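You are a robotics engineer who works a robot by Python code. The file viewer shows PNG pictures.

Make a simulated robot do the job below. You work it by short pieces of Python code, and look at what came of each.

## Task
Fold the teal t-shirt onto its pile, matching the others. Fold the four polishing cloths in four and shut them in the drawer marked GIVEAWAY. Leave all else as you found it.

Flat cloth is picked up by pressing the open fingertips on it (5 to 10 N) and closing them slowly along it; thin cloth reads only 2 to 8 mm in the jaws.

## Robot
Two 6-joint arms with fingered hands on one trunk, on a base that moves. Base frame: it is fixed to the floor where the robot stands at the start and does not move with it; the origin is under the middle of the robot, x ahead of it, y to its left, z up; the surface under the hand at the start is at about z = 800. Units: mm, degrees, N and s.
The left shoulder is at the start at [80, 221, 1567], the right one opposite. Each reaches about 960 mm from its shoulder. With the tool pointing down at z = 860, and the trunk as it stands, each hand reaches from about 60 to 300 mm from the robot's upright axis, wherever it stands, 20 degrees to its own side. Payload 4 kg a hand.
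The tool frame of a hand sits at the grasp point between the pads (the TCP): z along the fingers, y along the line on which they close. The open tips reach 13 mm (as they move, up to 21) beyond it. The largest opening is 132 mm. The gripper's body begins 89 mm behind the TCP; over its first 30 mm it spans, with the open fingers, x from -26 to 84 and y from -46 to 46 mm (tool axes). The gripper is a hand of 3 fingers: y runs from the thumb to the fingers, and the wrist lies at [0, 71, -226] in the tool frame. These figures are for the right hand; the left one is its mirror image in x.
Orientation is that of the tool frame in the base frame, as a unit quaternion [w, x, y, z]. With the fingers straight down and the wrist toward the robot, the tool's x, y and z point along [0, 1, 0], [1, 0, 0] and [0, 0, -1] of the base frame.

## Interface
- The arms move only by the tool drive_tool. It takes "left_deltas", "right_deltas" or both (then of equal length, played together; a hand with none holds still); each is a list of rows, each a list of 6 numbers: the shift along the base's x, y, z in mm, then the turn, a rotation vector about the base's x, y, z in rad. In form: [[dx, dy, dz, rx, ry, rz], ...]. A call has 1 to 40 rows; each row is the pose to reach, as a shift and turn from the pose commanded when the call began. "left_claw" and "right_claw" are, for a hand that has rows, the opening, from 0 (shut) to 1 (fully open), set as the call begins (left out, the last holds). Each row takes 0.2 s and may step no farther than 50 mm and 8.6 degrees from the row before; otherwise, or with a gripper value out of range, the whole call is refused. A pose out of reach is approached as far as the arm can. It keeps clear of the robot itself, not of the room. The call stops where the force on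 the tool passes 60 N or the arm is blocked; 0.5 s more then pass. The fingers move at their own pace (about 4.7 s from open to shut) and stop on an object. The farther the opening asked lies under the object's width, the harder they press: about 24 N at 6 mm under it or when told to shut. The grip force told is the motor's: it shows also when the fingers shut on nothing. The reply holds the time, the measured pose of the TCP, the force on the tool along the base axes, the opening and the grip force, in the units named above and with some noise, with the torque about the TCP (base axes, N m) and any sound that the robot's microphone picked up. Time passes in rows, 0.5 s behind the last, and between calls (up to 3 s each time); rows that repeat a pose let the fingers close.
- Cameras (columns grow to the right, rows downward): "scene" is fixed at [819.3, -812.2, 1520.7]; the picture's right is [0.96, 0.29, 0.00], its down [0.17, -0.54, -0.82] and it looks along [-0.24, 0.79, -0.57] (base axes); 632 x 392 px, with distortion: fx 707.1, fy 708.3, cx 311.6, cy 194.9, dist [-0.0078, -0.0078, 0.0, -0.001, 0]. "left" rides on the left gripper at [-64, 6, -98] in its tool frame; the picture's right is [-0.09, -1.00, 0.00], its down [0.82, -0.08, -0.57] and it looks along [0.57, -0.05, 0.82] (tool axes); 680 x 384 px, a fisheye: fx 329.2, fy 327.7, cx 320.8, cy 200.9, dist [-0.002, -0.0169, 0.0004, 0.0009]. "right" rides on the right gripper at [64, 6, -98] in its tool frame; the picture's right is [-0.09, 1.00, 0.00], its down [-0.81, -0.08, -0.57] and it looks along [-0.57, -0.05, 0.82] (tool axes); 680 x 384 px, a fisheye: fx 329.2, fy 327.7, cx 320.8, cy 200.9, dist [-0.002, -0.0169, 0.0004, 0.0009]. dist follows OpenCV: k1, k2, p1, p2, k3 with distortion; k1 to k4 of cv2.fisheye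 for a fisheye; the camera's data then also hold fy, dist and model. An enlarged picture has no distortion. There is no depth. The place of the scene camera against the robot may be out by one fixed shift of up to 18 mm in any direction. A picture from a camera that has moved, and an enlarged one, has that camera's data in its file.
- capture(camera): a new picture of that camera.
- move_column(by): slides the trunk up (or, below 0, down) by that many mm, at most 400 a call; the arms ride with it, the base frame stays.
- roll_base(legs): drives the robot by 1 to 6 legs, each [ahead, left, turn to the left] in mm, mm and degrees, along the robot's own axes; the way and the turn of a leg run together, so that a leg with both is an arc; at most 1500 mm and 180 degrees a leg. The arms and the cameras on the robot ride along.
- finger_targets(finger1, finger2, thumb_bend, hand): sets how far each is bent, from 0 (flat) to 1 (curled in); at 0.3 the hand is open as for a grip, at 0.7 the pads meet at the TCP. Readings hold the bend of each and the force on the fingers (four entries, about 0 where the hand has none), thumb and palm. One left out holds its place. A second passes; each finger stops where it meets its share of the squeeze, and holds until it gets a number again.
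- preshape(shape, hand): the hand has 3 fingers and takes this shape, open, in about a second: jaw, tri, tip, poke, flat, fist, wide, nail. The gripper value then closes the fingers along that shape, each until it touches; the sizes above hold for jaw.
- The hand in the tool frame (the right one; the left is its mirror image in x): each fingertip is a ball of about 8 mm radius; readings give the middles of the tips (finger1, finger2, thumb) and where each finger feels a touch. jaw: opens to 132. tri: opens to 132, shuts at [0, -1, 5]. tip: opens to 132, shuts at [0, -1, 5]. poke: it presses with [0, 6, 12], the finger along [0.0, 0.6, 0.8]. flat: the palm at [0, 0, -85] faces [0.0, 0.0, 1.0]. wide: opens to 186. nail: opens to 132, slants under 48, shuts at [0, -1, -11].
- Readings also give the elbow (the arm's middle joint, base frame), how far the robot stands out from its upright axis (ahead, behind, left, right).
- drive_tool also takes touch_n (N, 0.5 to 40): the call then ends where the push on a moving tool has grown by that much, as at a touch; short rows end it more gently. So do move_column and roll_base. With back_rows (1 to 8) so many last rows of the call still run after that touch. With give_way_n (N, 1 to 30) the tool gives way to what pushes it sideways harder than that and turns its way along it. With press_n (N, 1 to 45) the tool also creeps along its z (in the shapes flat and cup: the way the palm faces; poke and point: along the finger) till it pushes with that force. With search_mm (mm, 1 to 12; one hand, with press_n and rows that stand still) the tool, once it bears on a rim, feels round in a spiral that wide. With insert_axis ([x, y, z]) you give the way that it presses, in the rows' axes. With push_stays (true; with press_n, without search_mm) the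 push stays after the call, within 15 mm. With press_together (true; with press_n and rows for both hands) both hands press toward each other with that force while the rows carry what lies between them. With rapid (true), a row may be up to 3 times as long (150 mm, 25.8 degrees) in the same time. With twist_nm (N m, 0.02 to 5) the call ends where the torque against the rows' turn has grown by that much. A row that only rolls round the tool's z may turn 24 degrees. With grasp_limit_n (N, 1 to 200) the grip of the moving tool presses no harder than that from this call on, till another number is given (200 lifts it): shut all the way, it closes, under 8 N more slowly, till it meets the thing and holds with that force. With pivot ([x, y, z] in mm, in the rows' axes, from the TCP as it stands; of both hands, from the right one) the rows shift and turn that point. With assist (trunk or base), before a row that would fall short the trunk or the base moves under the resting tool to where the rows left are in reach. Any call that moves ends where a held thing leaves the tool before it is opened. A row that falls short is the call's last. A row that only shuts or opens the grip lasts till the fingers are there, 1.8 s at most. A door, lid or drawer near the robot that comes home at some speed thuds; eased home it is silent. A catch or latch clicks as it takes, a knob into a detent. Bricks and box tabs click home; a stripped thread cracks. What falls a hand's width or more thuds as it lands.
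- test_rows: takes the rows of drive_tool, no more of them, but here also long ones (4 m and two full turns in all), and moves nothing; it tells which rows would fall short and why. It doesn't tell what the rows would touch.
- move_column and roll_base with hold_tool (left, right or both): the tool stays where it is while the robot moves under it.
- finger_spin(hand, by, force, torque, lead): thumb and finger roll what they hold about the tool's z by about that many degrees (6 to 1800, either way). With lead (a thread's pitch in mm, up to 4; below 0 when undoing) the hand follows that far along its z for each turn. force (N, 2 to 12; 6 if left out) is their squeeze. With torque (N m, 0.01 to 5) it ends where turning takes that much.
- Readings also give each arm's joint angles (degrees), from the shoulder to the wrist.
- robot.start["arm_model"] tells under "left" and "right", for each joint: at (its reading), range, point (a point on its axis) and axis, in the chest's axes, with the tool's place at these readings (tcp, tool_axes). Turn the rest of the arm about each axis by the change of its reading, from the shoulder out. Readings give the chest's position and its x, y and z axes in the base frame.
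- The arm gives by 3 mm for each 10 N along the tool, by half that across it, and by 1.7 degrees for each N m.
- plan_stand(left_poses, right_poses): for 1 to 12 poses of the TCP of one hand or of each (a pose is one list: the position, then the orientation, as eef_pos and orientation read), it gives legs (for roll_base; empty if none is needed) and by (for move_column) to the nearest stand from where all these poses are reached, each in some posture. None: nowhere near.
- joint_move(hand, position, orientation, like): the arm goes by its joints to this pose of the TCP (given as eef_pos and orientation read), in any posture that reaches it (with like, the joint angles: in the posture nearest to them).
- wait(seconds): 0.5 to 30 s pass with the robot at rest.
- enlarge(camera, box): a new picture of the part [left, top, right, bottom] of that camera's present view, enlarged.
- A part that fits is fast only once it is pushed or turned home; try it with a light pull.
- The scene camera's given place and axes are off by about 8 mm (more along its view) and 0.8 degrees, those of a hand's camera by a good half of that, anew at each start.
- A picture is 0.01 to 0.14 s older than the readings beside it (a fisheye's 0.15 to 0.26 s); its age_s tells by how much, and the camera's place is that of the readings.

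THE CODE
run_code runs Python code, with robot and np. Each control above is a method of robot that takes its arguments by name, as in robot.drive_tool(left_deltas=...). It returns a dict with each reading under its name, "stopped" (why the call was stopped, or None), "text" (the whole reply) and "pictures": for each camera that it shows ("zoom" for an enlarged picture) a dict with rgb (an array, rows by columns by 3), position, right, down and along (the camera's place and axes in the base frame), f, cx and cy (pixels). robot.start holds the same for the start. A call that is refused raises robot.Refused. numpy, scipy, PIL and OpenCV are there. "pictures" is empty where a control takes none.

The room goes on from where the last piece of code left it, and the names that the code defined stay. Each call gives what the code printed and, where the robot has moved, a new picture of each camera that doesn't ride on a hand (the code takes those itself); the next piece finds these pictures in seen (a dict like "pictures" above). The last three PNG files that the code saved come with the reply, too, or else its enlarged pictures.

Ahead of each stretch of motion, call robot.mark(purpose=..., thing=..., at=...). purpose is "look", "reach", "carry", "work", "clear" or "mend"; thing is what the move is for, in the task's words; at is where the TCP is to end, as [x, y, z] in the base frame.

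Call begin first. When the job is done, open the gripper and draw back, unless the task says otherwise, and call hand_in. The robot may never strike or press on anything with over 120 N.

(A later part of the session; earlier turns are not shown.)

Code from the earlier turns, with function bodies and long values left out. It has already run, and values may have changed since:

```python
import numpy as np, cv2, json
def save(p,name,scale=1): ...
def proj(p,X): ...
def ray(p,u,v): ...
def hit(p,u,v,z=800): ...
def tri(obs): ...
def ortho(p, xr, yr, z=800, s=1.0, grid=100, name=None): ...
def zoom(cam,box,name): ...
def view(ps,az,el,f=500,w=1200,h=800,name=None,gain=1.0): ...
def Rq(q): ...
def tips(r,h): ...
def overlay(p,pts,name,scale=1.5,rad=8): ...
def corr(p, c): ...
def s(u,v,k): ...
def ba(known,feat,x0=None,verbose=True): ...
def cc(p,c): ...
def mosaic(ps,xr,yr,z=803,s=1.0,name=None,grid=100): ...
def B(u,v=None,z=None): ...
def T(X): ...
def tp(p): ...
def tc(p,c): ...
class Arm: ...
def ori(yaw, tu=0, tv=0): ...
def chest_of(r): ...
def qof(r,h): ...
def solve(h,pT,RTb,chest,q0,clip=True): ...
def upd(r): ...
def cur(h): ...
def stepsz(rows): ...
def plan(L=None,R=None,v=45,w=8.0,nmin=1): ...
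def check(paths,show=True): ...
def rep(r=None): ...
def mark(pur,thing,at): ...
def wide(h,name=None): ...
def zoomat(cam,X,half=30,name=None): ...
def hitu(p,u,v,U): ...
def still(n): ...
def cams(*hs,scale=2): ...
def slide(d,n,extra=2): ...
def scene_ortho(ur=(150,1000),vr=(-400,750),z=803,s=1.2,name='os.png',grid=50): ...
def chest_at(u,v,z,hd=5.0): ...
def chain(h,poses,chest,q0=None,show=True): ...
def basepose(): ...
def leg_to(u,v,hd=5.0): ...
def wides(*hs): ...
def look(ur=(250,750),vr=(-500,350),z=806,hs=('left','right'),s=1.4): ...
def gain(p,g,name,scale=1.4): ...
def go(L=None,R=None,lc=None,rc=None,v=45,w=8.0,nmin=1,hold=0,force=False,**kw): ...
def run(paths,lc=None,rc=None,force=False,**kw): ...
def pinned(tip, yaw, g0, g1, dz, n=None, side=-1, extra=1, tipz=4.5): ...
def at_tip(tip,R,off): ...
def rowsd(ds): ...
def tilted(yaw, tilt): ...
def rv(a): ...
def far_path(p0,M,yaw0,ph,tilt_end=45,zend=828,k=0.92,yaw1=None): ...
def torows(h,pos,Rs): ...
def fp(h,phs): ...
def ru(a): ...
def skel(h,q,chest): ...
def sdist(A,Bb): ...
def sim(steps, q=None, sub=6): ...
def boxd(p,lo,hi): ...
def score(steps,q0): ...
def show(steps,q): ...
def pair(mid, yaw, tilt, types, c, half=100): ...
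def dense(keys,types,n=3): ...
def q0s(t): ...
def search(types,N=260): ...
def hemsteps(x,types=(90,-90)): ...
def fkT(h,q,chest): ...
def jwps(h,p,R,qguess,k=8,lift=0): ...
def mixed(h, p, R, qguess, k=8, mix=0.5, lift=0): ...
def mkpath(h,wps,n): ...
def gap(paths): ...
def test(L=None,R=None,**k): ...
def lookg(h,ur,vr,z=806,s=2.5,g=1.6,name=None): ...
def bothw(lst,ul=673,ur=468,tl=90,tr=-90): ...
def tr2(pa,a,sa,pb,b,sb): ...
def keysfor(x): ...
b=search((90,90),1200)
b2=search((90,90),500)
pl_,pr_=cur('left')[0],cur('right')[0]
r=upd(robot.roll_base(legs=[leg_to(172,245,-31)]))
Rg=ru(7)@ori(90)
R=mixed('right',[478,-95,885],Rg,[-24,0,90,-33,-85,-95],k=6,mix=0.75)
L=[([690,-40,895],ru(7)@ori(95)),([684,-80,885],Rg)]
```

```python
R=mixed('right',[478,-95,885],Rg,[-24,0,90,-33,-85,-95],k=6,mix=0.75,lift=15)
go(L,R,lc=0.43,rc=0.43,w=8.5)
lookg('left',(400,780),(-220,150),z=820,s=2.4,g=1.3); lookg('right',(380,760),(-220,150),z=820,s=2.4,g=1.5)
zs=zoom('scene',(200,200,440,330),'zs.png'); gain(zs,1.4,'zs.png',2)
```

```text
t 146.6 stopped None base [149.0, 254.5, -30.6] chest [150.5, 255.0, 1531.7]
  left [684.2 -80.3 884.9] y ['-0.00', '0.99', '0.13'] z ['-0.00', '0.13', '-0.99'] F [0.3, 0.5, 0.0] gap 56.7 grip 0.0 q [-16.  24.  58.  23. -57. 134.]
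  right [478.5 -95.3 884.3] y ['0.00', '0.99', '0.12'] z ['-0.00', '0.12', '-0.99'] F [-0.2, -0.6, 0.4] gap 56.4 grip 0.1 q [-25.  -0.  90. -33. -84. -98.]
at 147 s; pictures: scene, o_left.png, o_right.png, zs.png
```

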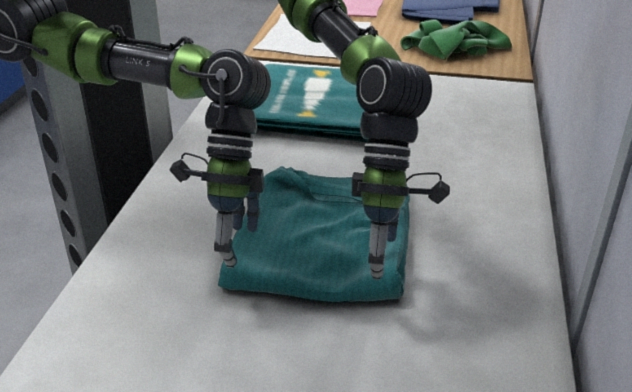

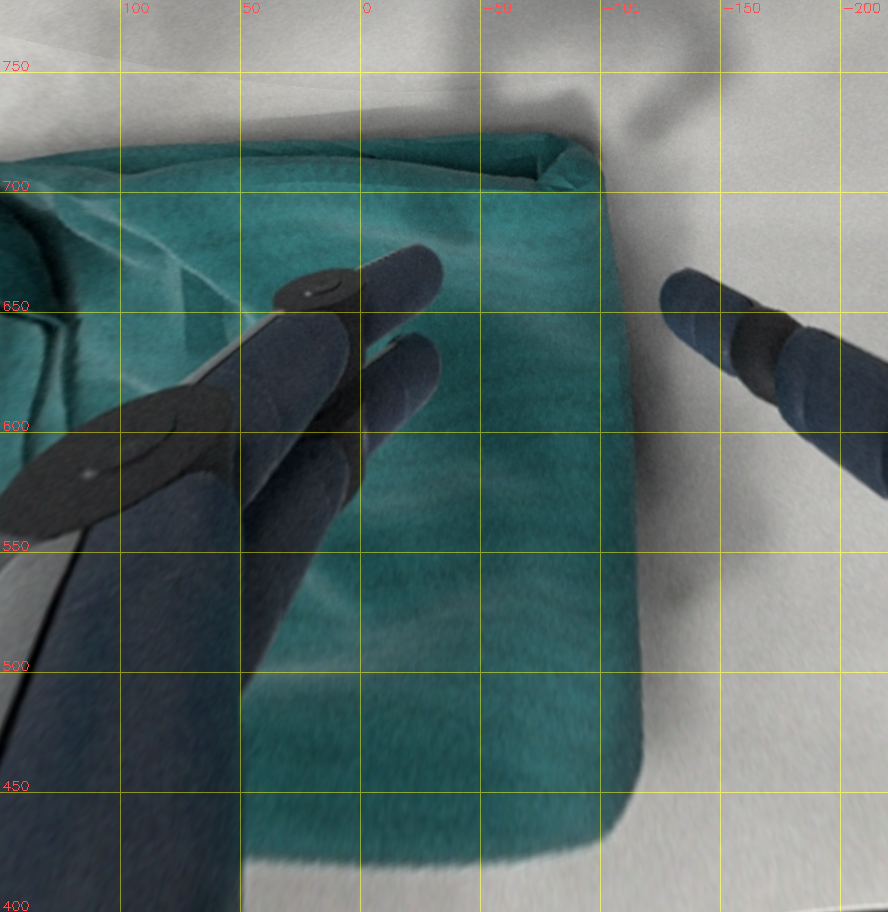

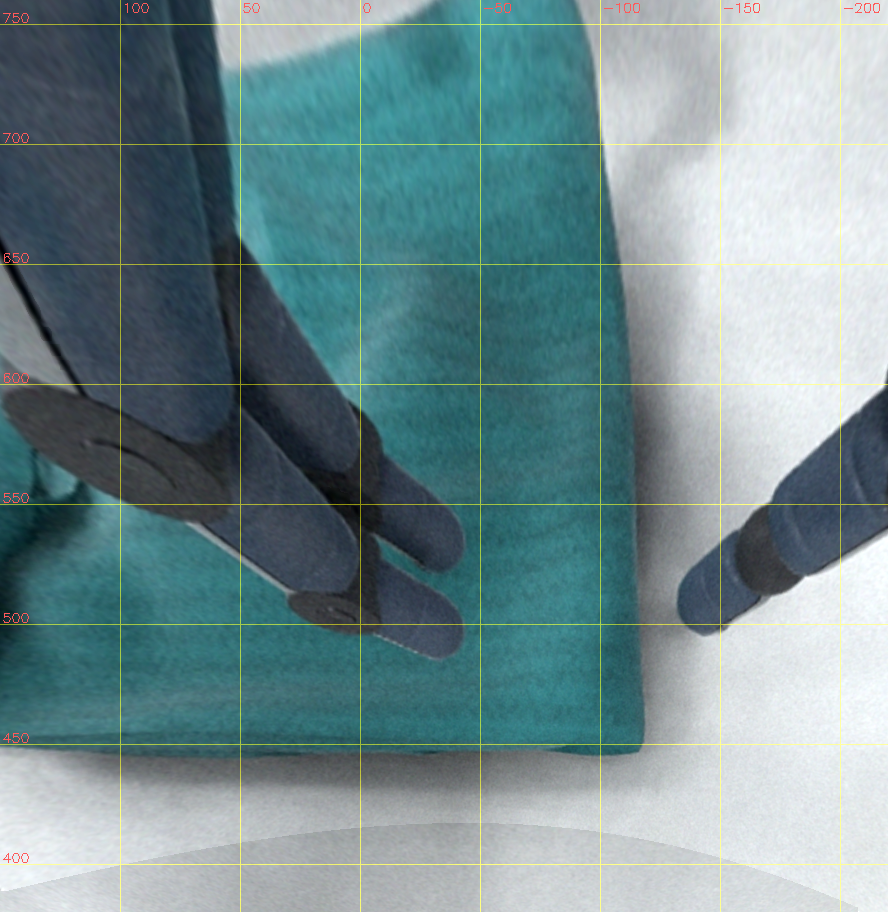

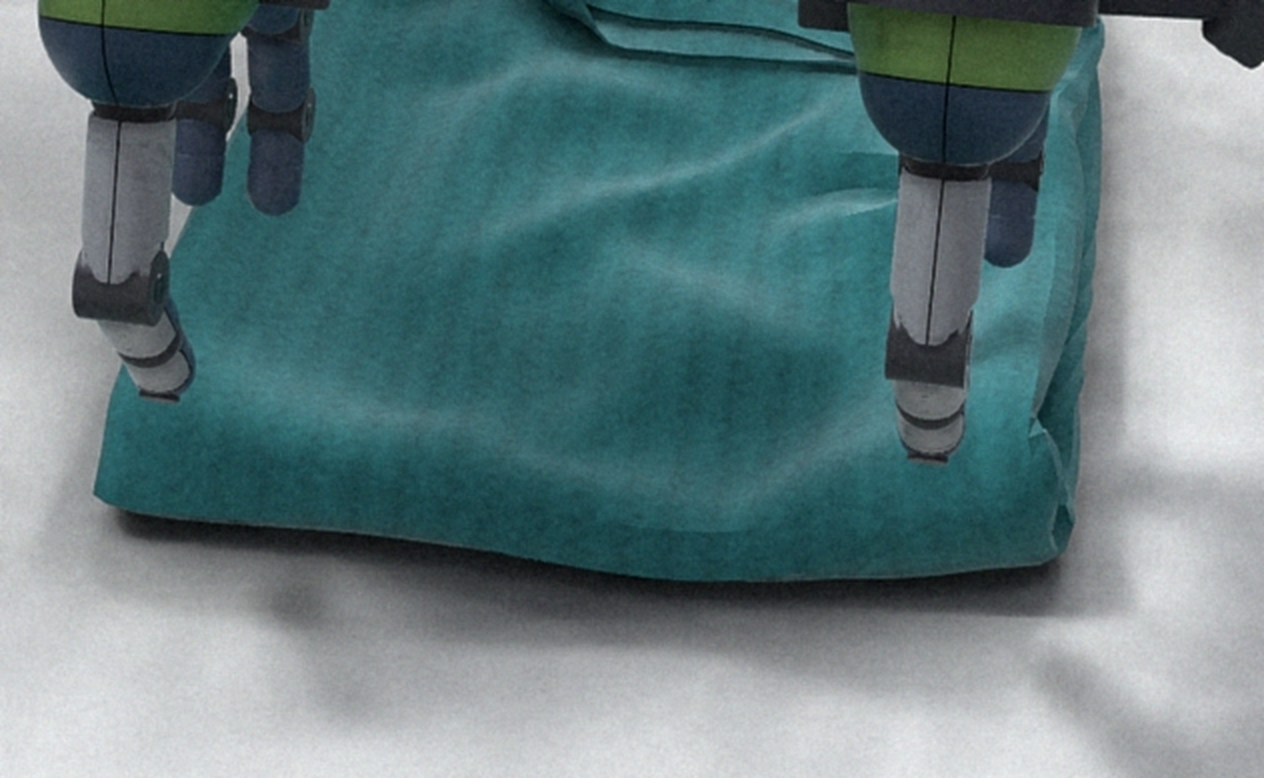

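```python
mark('reach','teal t-shirt',[680,-89,820])
go([([680,-89,862],Rg,1),([680,-89,824],Rg,2.4)],[([482,-102,862],Rg,1),([482,-102,824],Rg,2.4)],v=16)
r=upd(robot.drive_tool(left_deltas=still(4),right_deltas=still(4),press_n=5)); rep(r)
print(r['left_wrist_torque'],r['right_wrist_torque']); print(T(tips(r,'left')),T(tips(r,'right')))
for h in('left','right'): gain(robot.capture(camera=h)['pictures'][h],1.4,h+'.png',2)
zs=zoom('scene',(200,200,440,330),'zs.png'); gain(zs,1.4,'zs.png',2)
```

```text
t 148.2 stopped None base [149.0, 254.5, -30.6] chest [150.6, 254.9, 1531.7]
  left [679.9 -89.3 823.8] y ['-0.00', '0.99', '0.12'] z ['-0.00', '0.12', '-0.99'] F [0.1, 0.6, 0.0] gap 56.9 grip 0.1 q [-17.  31.  35.  29. -42. 126.]
  right [ 482.1 -101.1  824.5] y ['-0.00', '0.99', '0.12'] z ['-0.00', '0.12', '-0.99'] F [-0.2, -0.9, 0.8] gap 56.4 grip 0.1 q [-25.   2.  77. -34. -75. -94.]
t 149.5 stopped None base [149.0, 254.5, -30.6] chest [149.8, 255.3, 1531.8]
  left [680.4 -89.3 819.3] y ['0.00', '0.99', '0.12'] z ['0.00', '0.12', '-0.99'] F [0.1, 0.8, 5.1] gap 56.2 grip 0.0 q [-17.  33.  31.  30. -40. 124.]
  right [ 481.7 -100.6  821.4] y ['-0.00', '0.99', '0.12'] z ['-0.00', '0.12', '-0.99'] F [-0.1, -0.4, 1.3] gap 56.4 grip 0.1 q [-25.   2.  76. -34. -74. -93.]
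[-0.08, 0.01, 0.05] [0.09, 0.01, 0.02]
[[ 692.5  -54.   817.8]
 [ 668.3  -52.8  818.7]
 [ 680.7 -126.4  810.8]] [[ 469.5  -63.9  820.6]
 [ 493.6  -64.3  820.2]
 [ 481.9 -137.1  812.2]]
at 150 s; pictures: scene, left.png, right.png, zs.png
```

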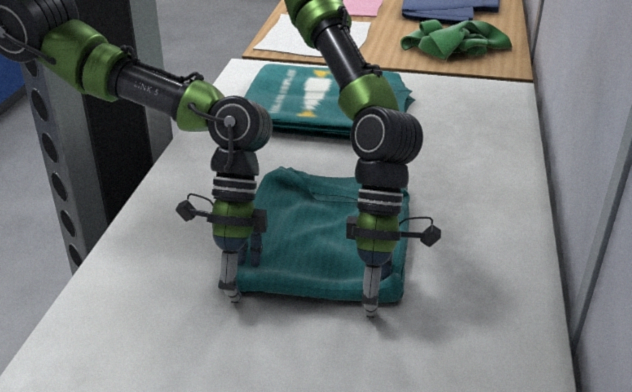

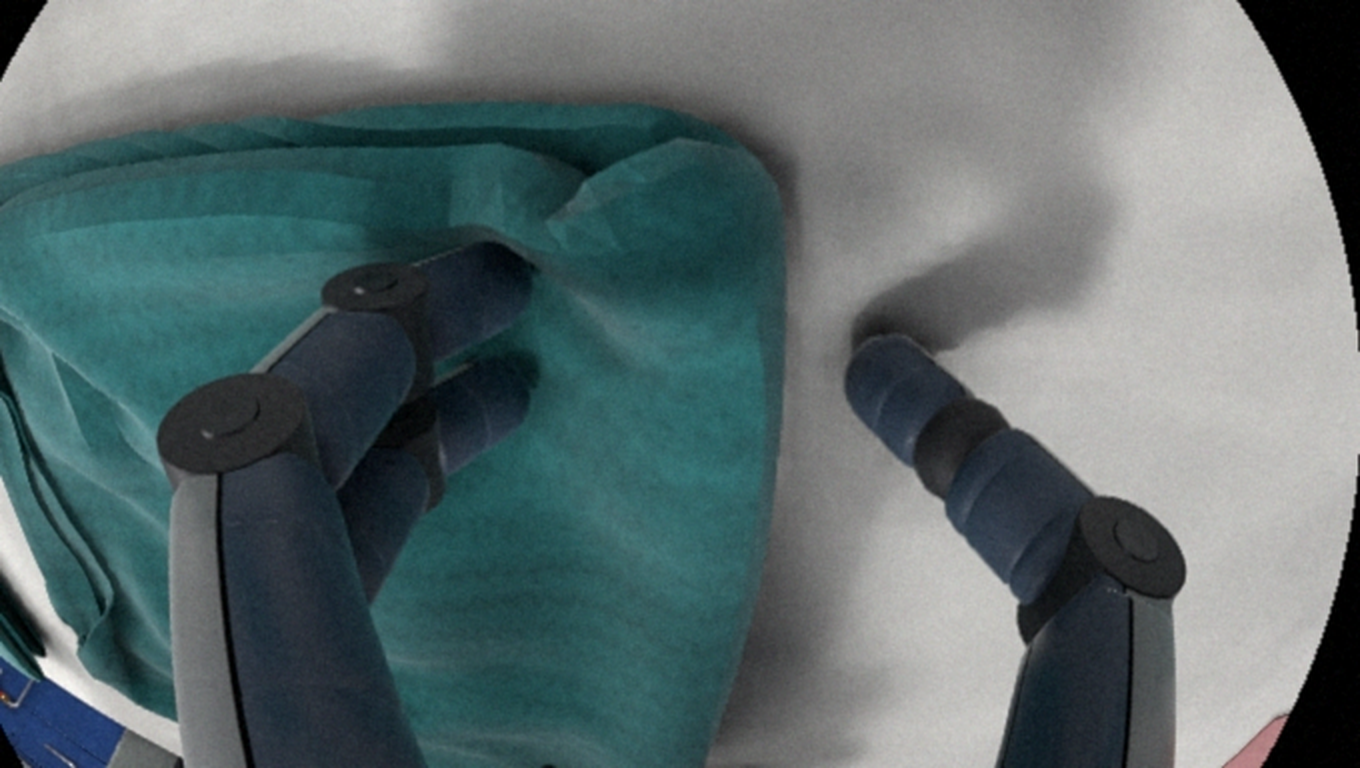

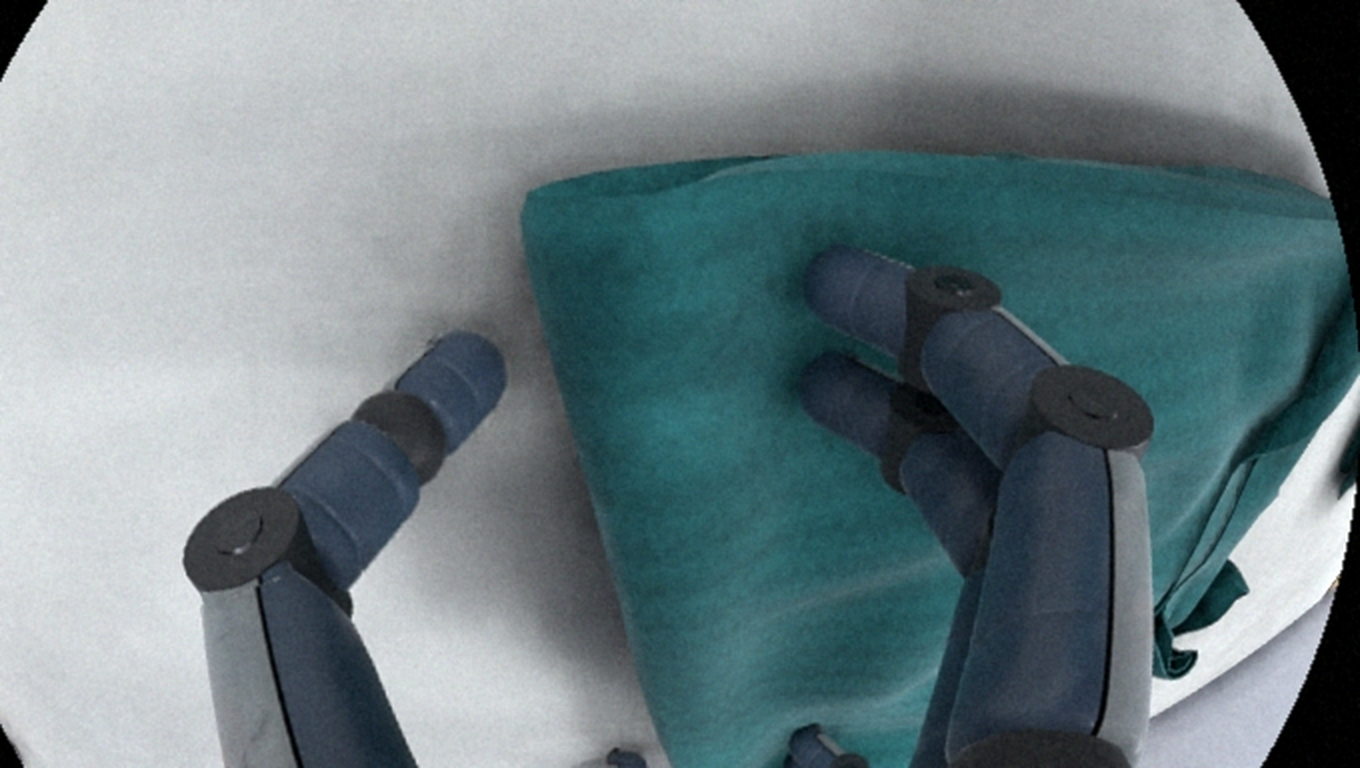

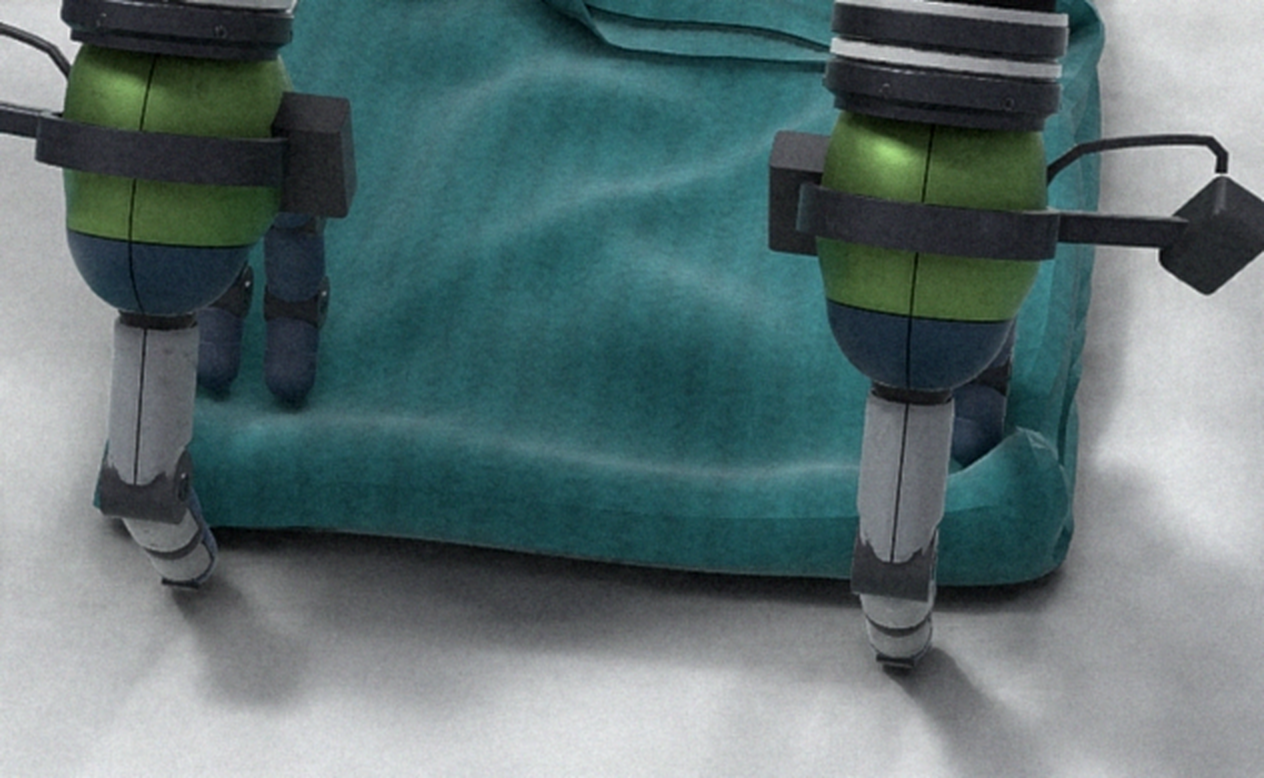

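```python
pl=pinned([680.4,-53.4,817.3],90,56,10,-7,side=1,extra=4,tipz=5.2); pr=pinned([481.6,-64.1,817.8],90,56,10,-7.5,side=1,extra=4,tipz=5.2)
print(pl[0][[0,-1]],pr[0][[0,-1]])
mark('work','teal t-shirt',pl[0][-1])
run({'left':pl,'right':pr},lc=0,rc=0)
for h in('left','right'): gain(robot.capture(camera=h)['pictures'][h],1.4,h+'.png',2)
zs=zoom('scene',(200,200,440,330),'zs.png'); gain(zs,1.4,'zs.png',2)
```

```text
[[680.4 -87.7 819. ]
 [680.4 -67.8 818.8]] [[481.6 -98.4 819.2]
 [481.6 -78.5 819. ]]
t 152.9 stopped None base [149.0, 254.5, -30.6] chest [149.4, 256.1, 1531.7]
  left [680.  -67.8 818.8] y ['0.00', '0.97', '0.26'] z ['-0.00', '0.26', '-0.97'] F [0.0, 0.1, 4.8] gap 8.4 grip 23.9 q [-18.  36.  25.  21. -43. 131.]
  right [482.6 -78.4 821.2] y ['-0.00', '0.96', '0.28'] z ['0.00', '0.28', '-0.96'] F [0.3, 0.4, 6.9] gap 8.1 grip 23.9 q [-22.   3.  76. -24. -74. -98.]
at 153 s; pictures: scene, left.png, right.png, zs.png
```

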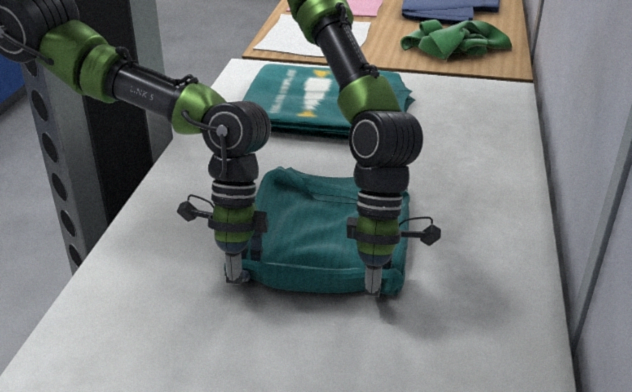

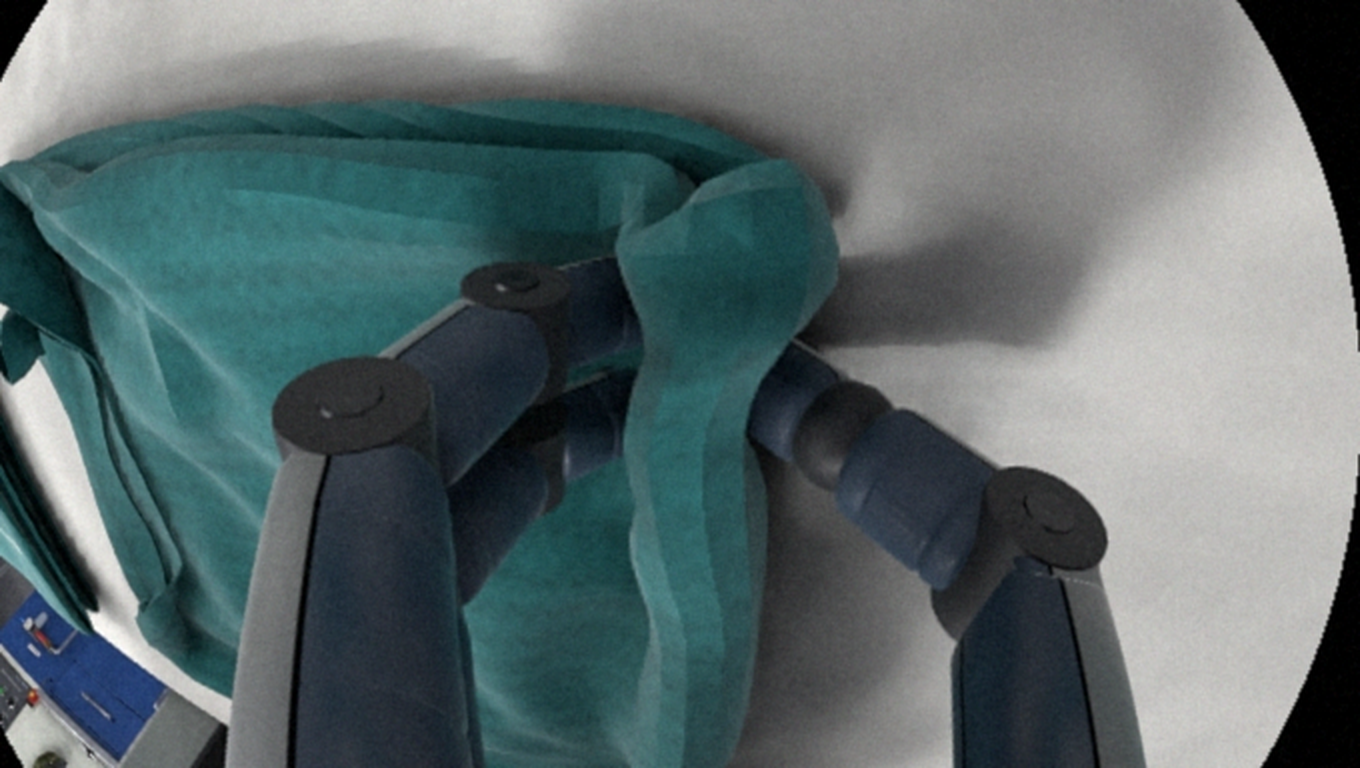

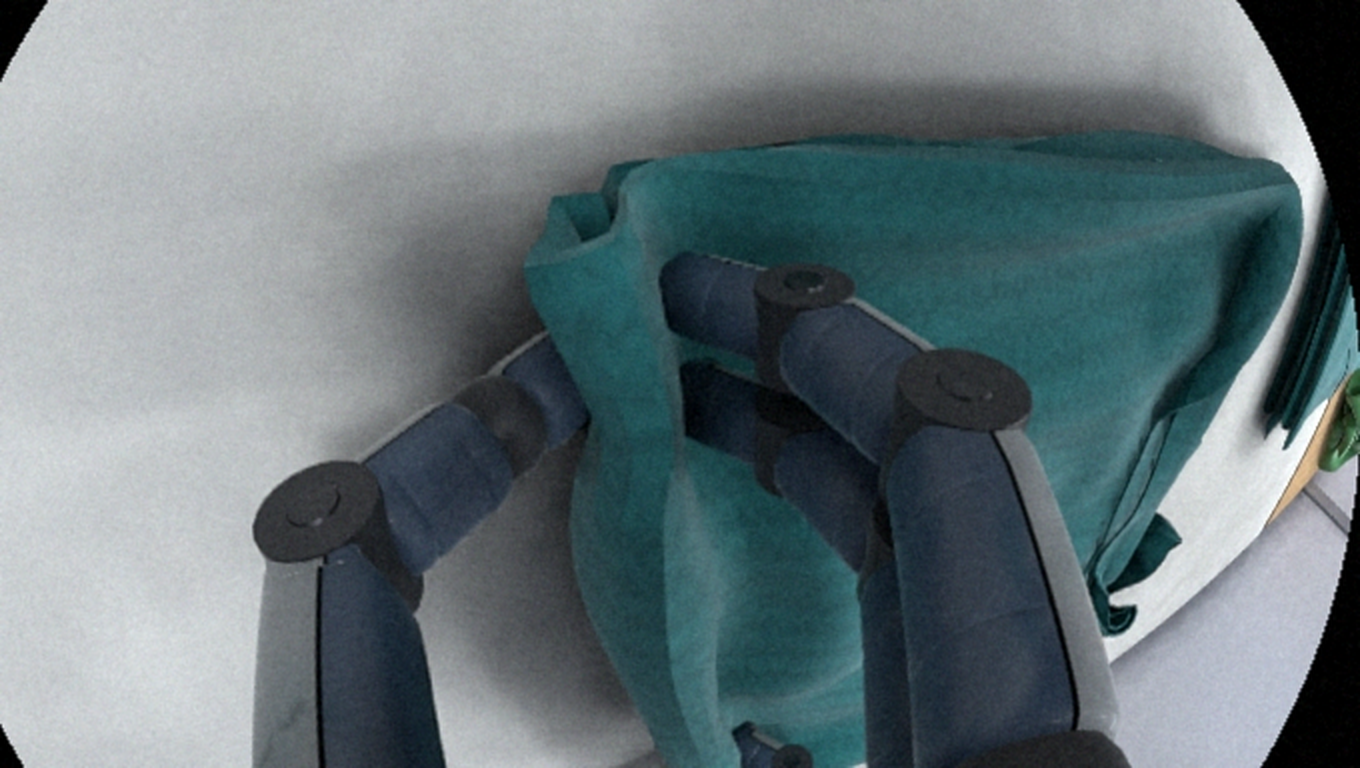

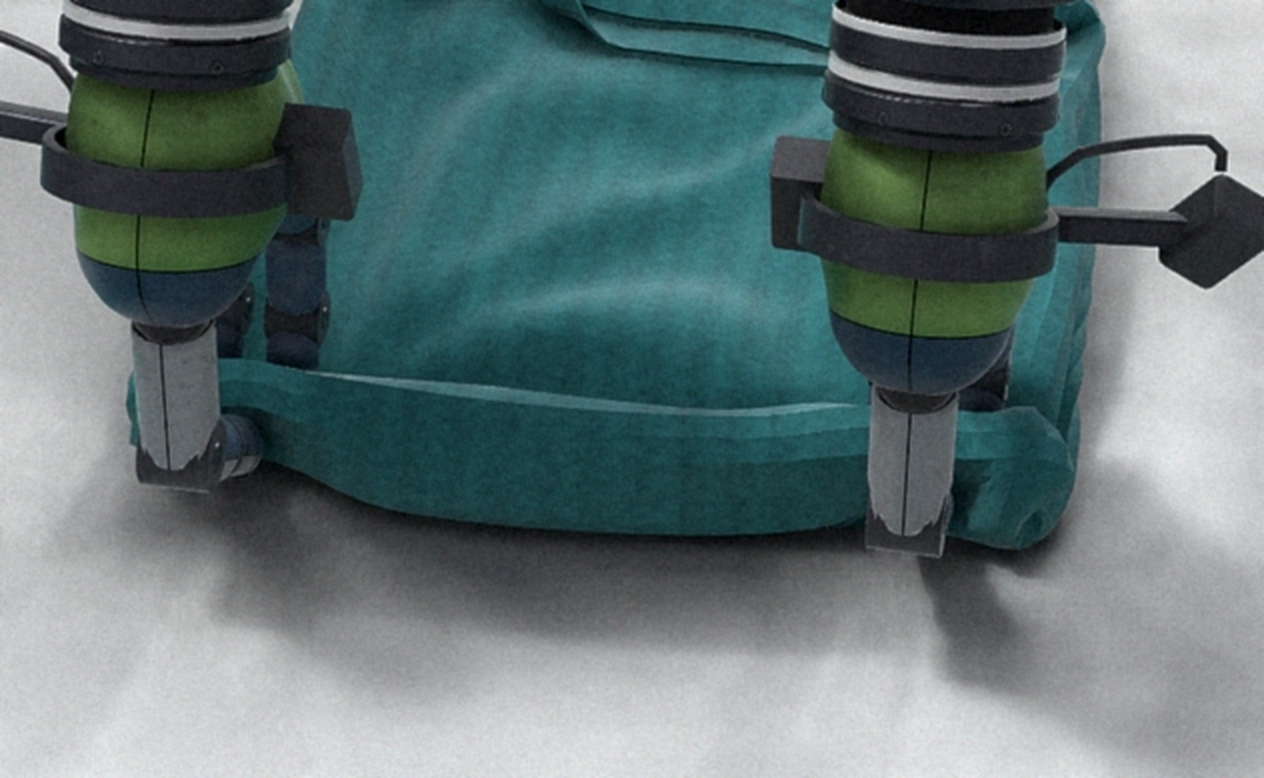

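```python
def pw(keys,half=99,types=(90,90)):
    L=[];R=[]
    for k in keys:
        _,l,r=pair(k[:3],k[3],k[4],types,None,half); L.append((*l,k[5])); R.append((*r,k[5]))
    return L,R
L,R=pw([[581,-66,860,0,-8,.7],[580,-40,950,0,14,2],[575,-10,1050,9,25,3.4],[570,15,1150,23,33,5]])
test(L,R,v=30)
mark('carry','teal t-shirt',L[-1][0])
go(L,R,v=30)
zs=zoom('scene',(150,0,500,330),'zs.png'); gain(zs,1.3,'zs.png',2)
```

```text
left n 16 max err 0 min margin 15 q min [-18. -11.  30.  22. -61. 123.] max [  2.  34. 132.  46. -45. 147.] end [  2. -11. 132.  38. -57. 147.]
right n 16 max err 0 min margin 10 q min [ -58.   -3.   77.  -75. -105. -120.] max [-23.   3. 124. -25. -76. -89.] end [ -58.   -3.  124.  -75.  -98. -120.]
gap 25
every row is in reach
t 156.9 stopped None base [149.0, 254.5, -30.6] chest [149.5, 256.6, 1531.7]
  left [ 661.7   55.  1149.3] y ['-0.33', '0.77', '-0.54'] z ['0.21', '-0.50', '-0.84'] F [-0.7, -0.4, -0.2] gap 8.1 grip 24.0 q [  2. -12. 133.  38. -57. 147.]
  right [ 478.7  -24.  1147.7] y ['-0.32', '0.77', '-0.55'] z ['0.21', '-0.51', '-0.84'] F [-0.4, 0.7, -1.2] gap 7.6 grip 23.8 q [ -59.   -4.  124.  -76.  -99. -120.]
at 157 s; pictures: scene, zs.png
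```

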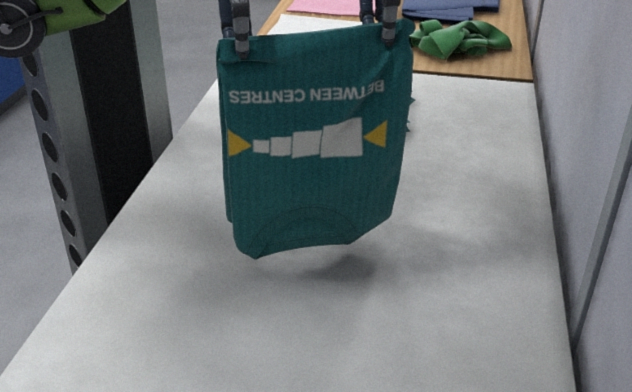

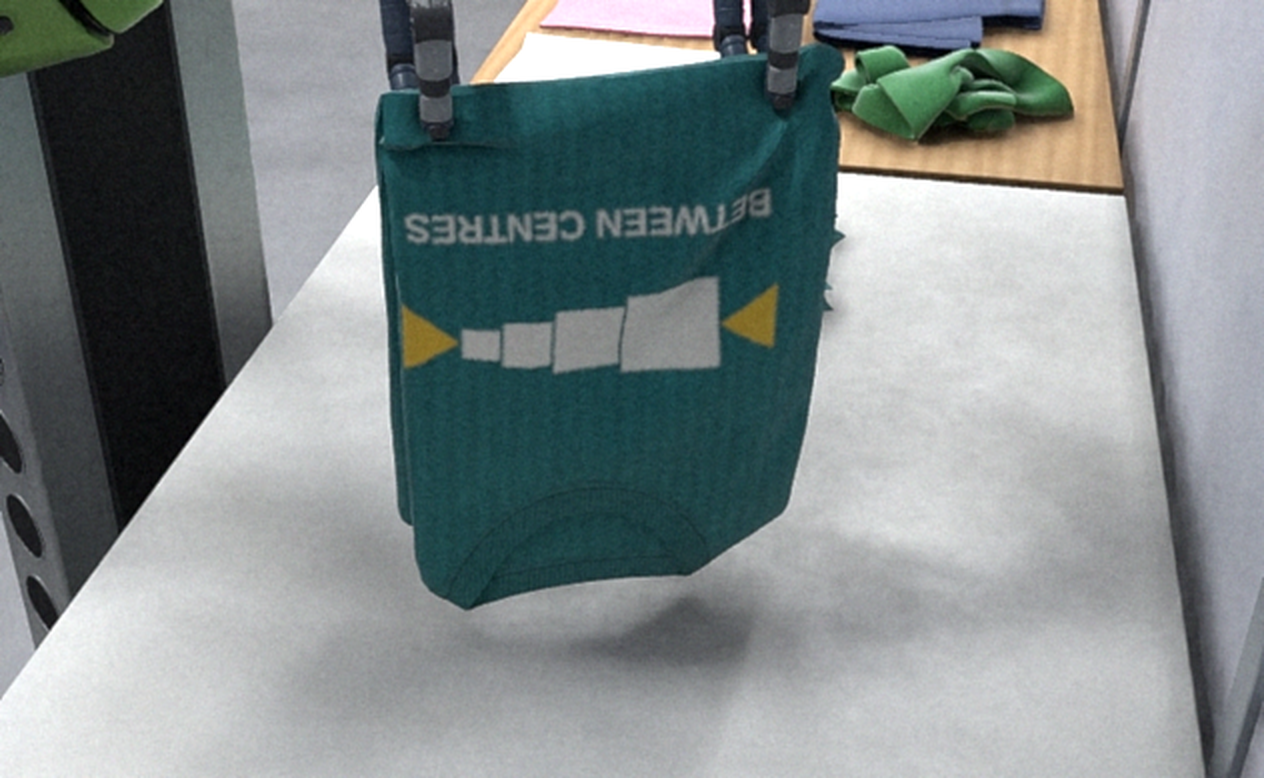

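```python
mark('carry','teal t-shirt',[400,380,1198])
r=upd(robot.move_column(by=48)); 
r=upd(robot.roll_base(legs=[leg_to(-110,270,5)])); rep(r); print(basepose())
zs=zoom('scene',(100,0,450,220),'zs.png'); gain(zs,1.3,'zs.png',2)
```

```text
t 161.3 stopped None base [-139.2, 269.6, 5.2] chest [-136.9, 265.3, 1579.9]
  left [ 393.5  412.8 1196.4] y ['-0.72', '0.43', '-0.54'] z ['0.47', '-0.28', '-0.84'] F [0.3, -0.8, 0.1] gap 8.1 grip 23.6 q [  2. -12. 133.  38. -57. 146.]
  right [ 291.9  241.4 1195. ] y ['-0.72', '0.43', '-0.55'] z ['0.47', '-0.28', '-0.84'] F [0.0, 0.6, -1.0] gap 7.8 grip 24.3 q [ -59.   -4.  125.  -75.  -98. -120.]
(array([-115.2,  280.7]), 5.2)
at 161 s; pictures: scene, zs.png
```

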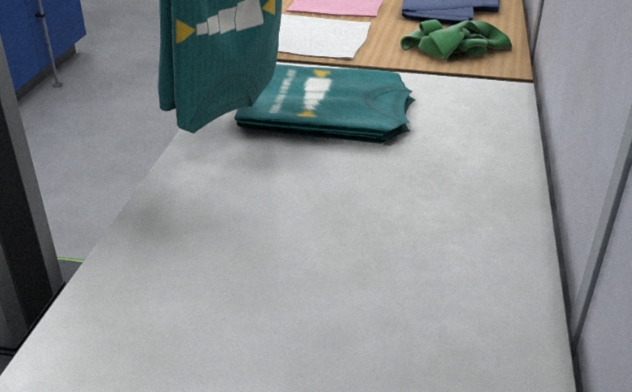

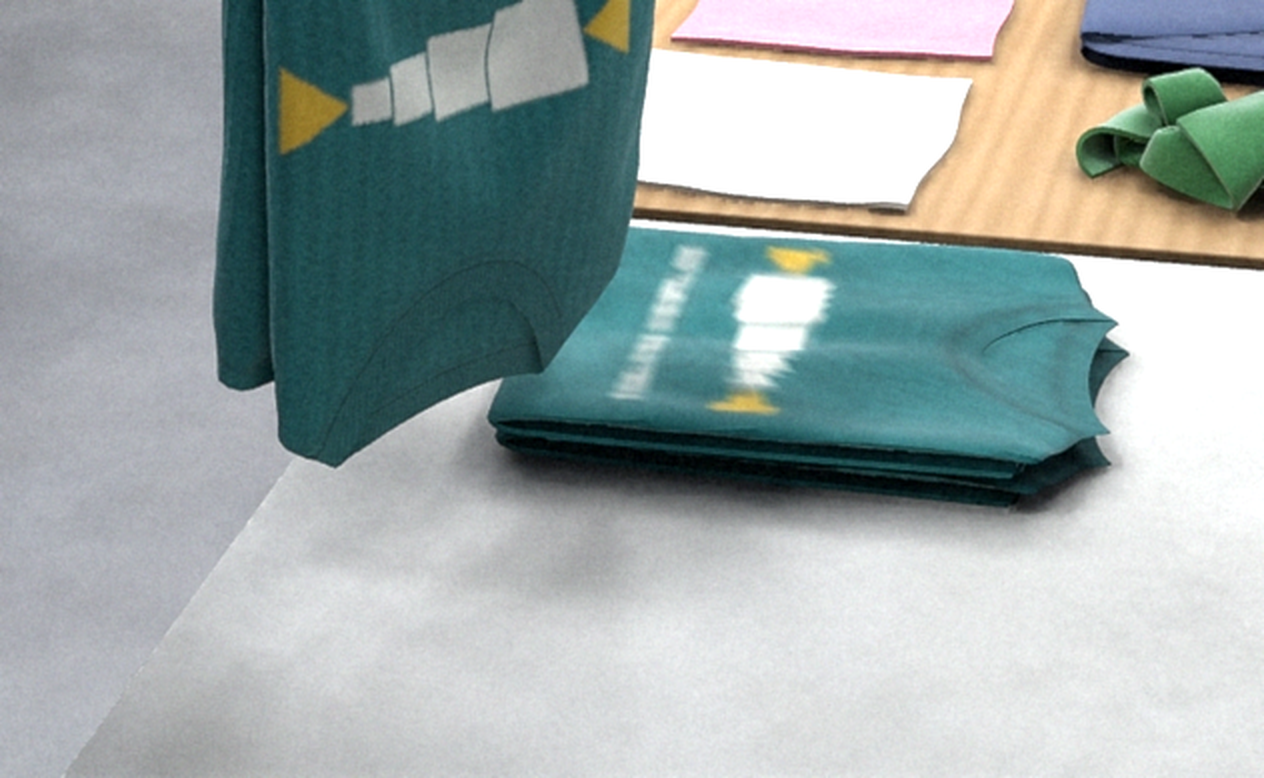

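```python
L,R=pw([[500,450,1200,78,34,1],[675,508,1195,90,35,2]])
test(L,R,v=28)
mark('carry','teal t-shirt',L[-1][0])
go(L,R,v=28,hold=1)
zs=zoom('scene',(220,0,480,160),'zs.png'); gain(zs,1.3,'zs.png',2); ZS=tc(zs,'scene')
wl=wide('left','wl.png'); wr=wide('right','wr.png')
```

```text
left n 18 max err 0 min margin 11 q min [  3. -11.  82.  20. -58. 146.] max [ 13.  27. 132.  39. -36. 161.] end [ 12.  27.  82.  20. -36. 161.]
right n 18 max err 0 min margin 18 q min [ -57.   -2.   52.  -74.  -97. -126.] max [ -34.   44.  123.  -55.  -40. -120.] end [ -34.   44.   52.  -57.  -40. -120.]
gap 66
every row is in reach
t 168.8 stopped None base [-139.2, 269.6, 5.2] chest [-134.7, 266.7, 1579.9]
  left [ 674.   606.9 1195.5] y ['-0.82', '0.00', '-0.58'] z ['0.58', '-0.00', '-0.82'] F [-0.5, -0.4, 1.4] gap 8.2 grip 23.9 q [ 12.  26.  85.  20. -37. 161.]
  right [ 673.7  408.2 1194.9] y ['-0.82', '-0.00', '-0.57'] z ['0.57', '-0.00', '-0.82'] F [-0.3, -0.4, -0.9] gap 7.9 grip 24.2 q [ -34.   43.   56.  -56.  -41. -122.]
at 171 s; pictures: scene, zs.png, wl.png, wr.png
```

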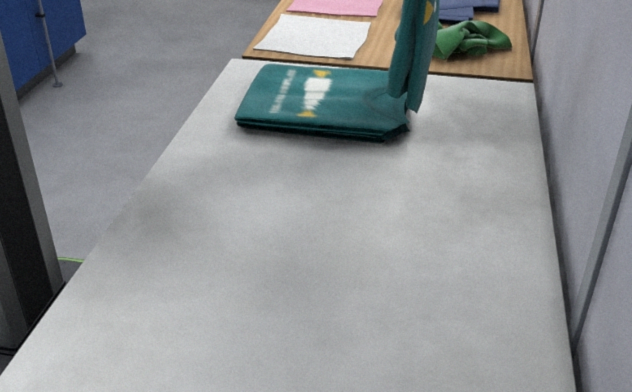

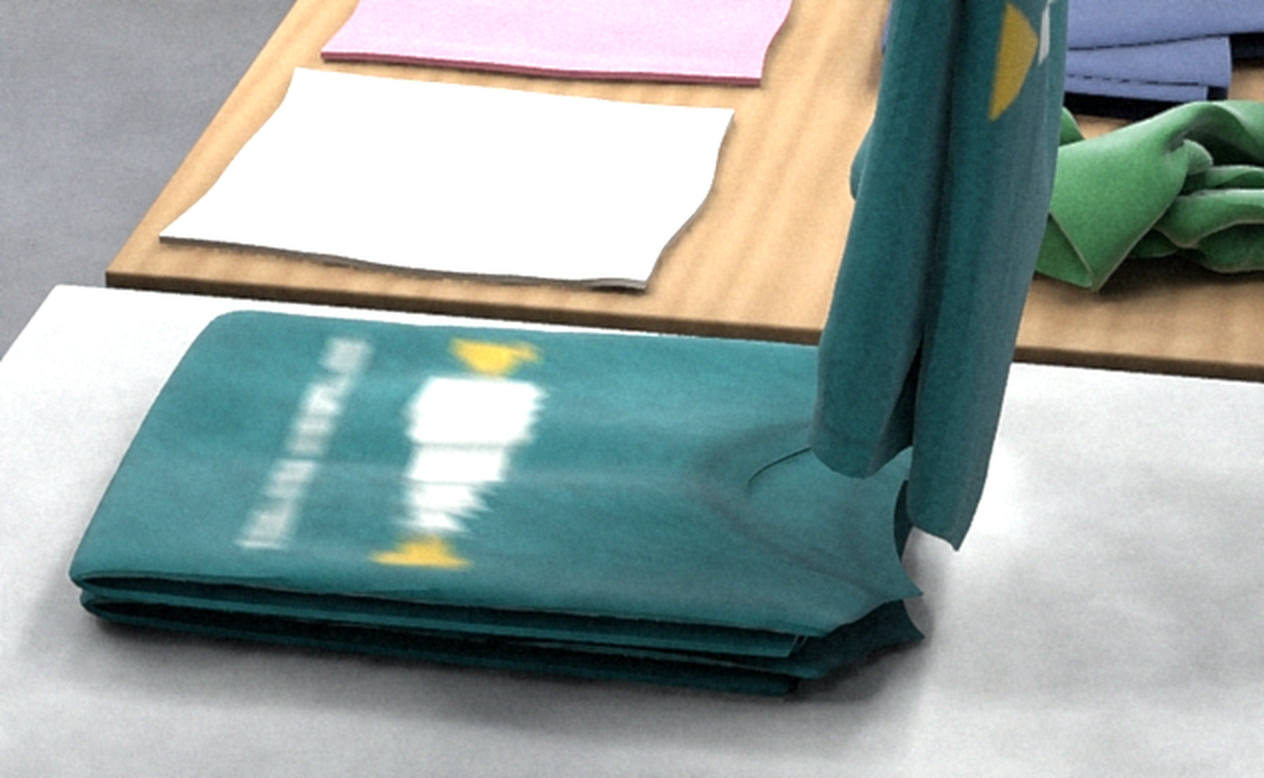

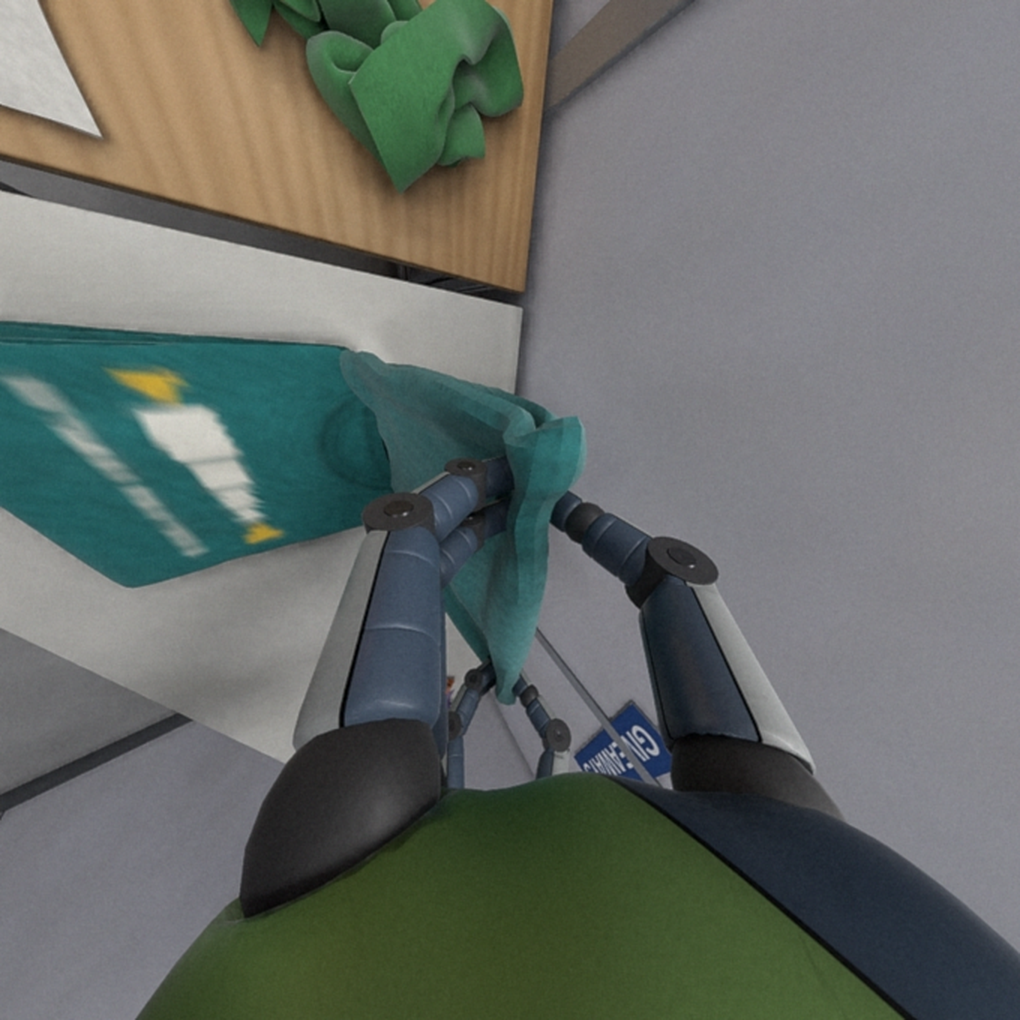

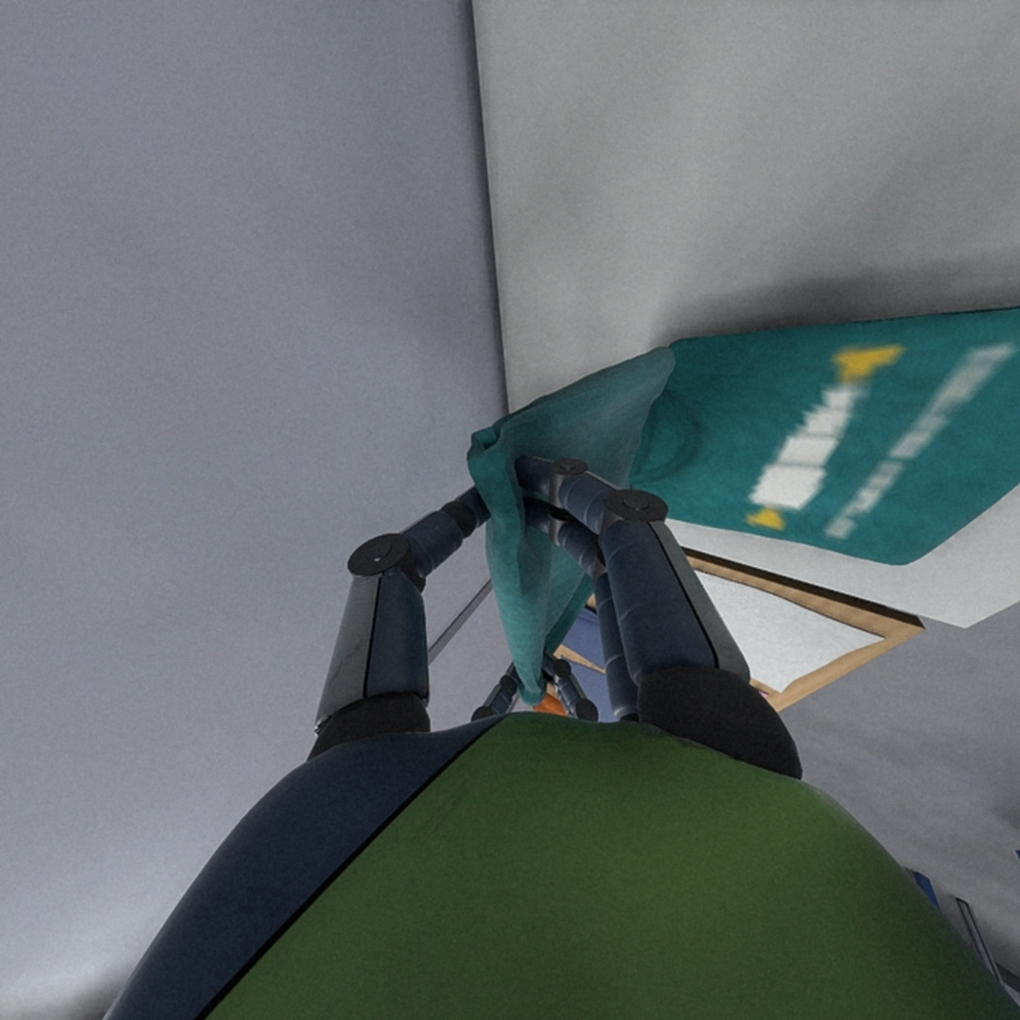

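```python
def hitv(p,u,v,V):
    d=ray(p,u,v); return p['position']+(V-p['position'][1])/d[1]*d
print('collar tip',hitv(ZS,958/2,549/2,400),'shoulder',hitv(ZS,912/2,525/2,378),'hem',hitv(ZS,860/2,477/2,378),hitv(ZS,812/2,445/2,378))
print('pile tip',hitv(ZS,920/2,596/2,433),'pile corner',hitv(ZS,72/2,577/2,368))
z=zoom('left',(370,340,470,384),'z.png'); v=view([tc(z,'left')],-62,12,f=900,w=900,h=700,name='z.png',gain=1.3)
```

```text
collar tip [704.5 400.  860.2] shoulder [686.  378.  880.5] hem [663.8 378.  899.8] [643.9 378.  912. ]
pile tip [689.4 433.  819.3] pile corner [334.8 368.  826.2]
at 172 s; pictures: z.png
```

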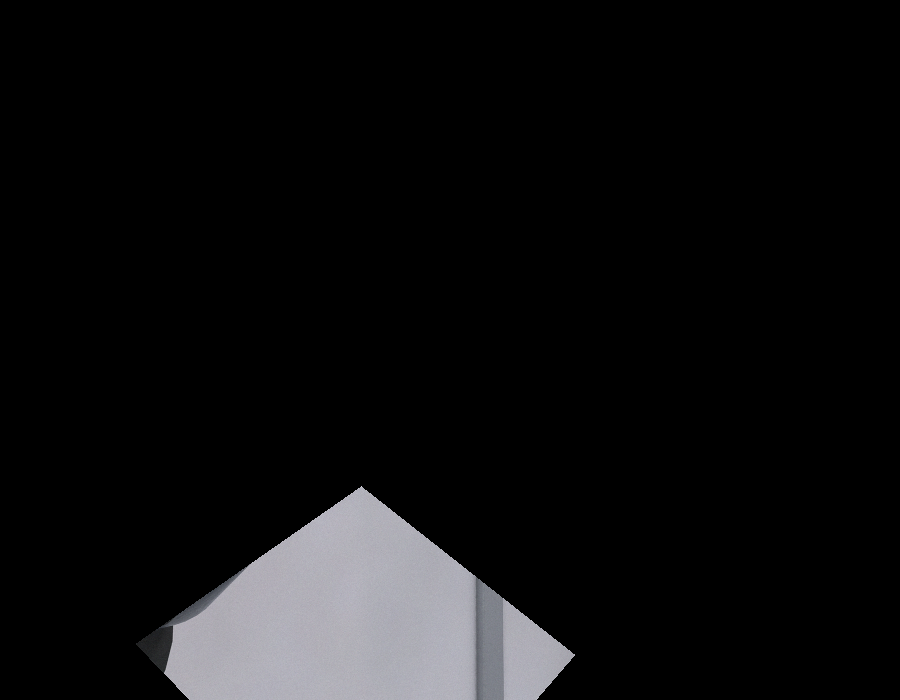

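```python
z=zoom('left',(250,376,560,384),'z.png'); v=view([tc(z,'left')],-72,8,f=900,w=900,h=700,name='z.png',gain=1.3)
```

```text
at 172 s; pictures: z.png
```

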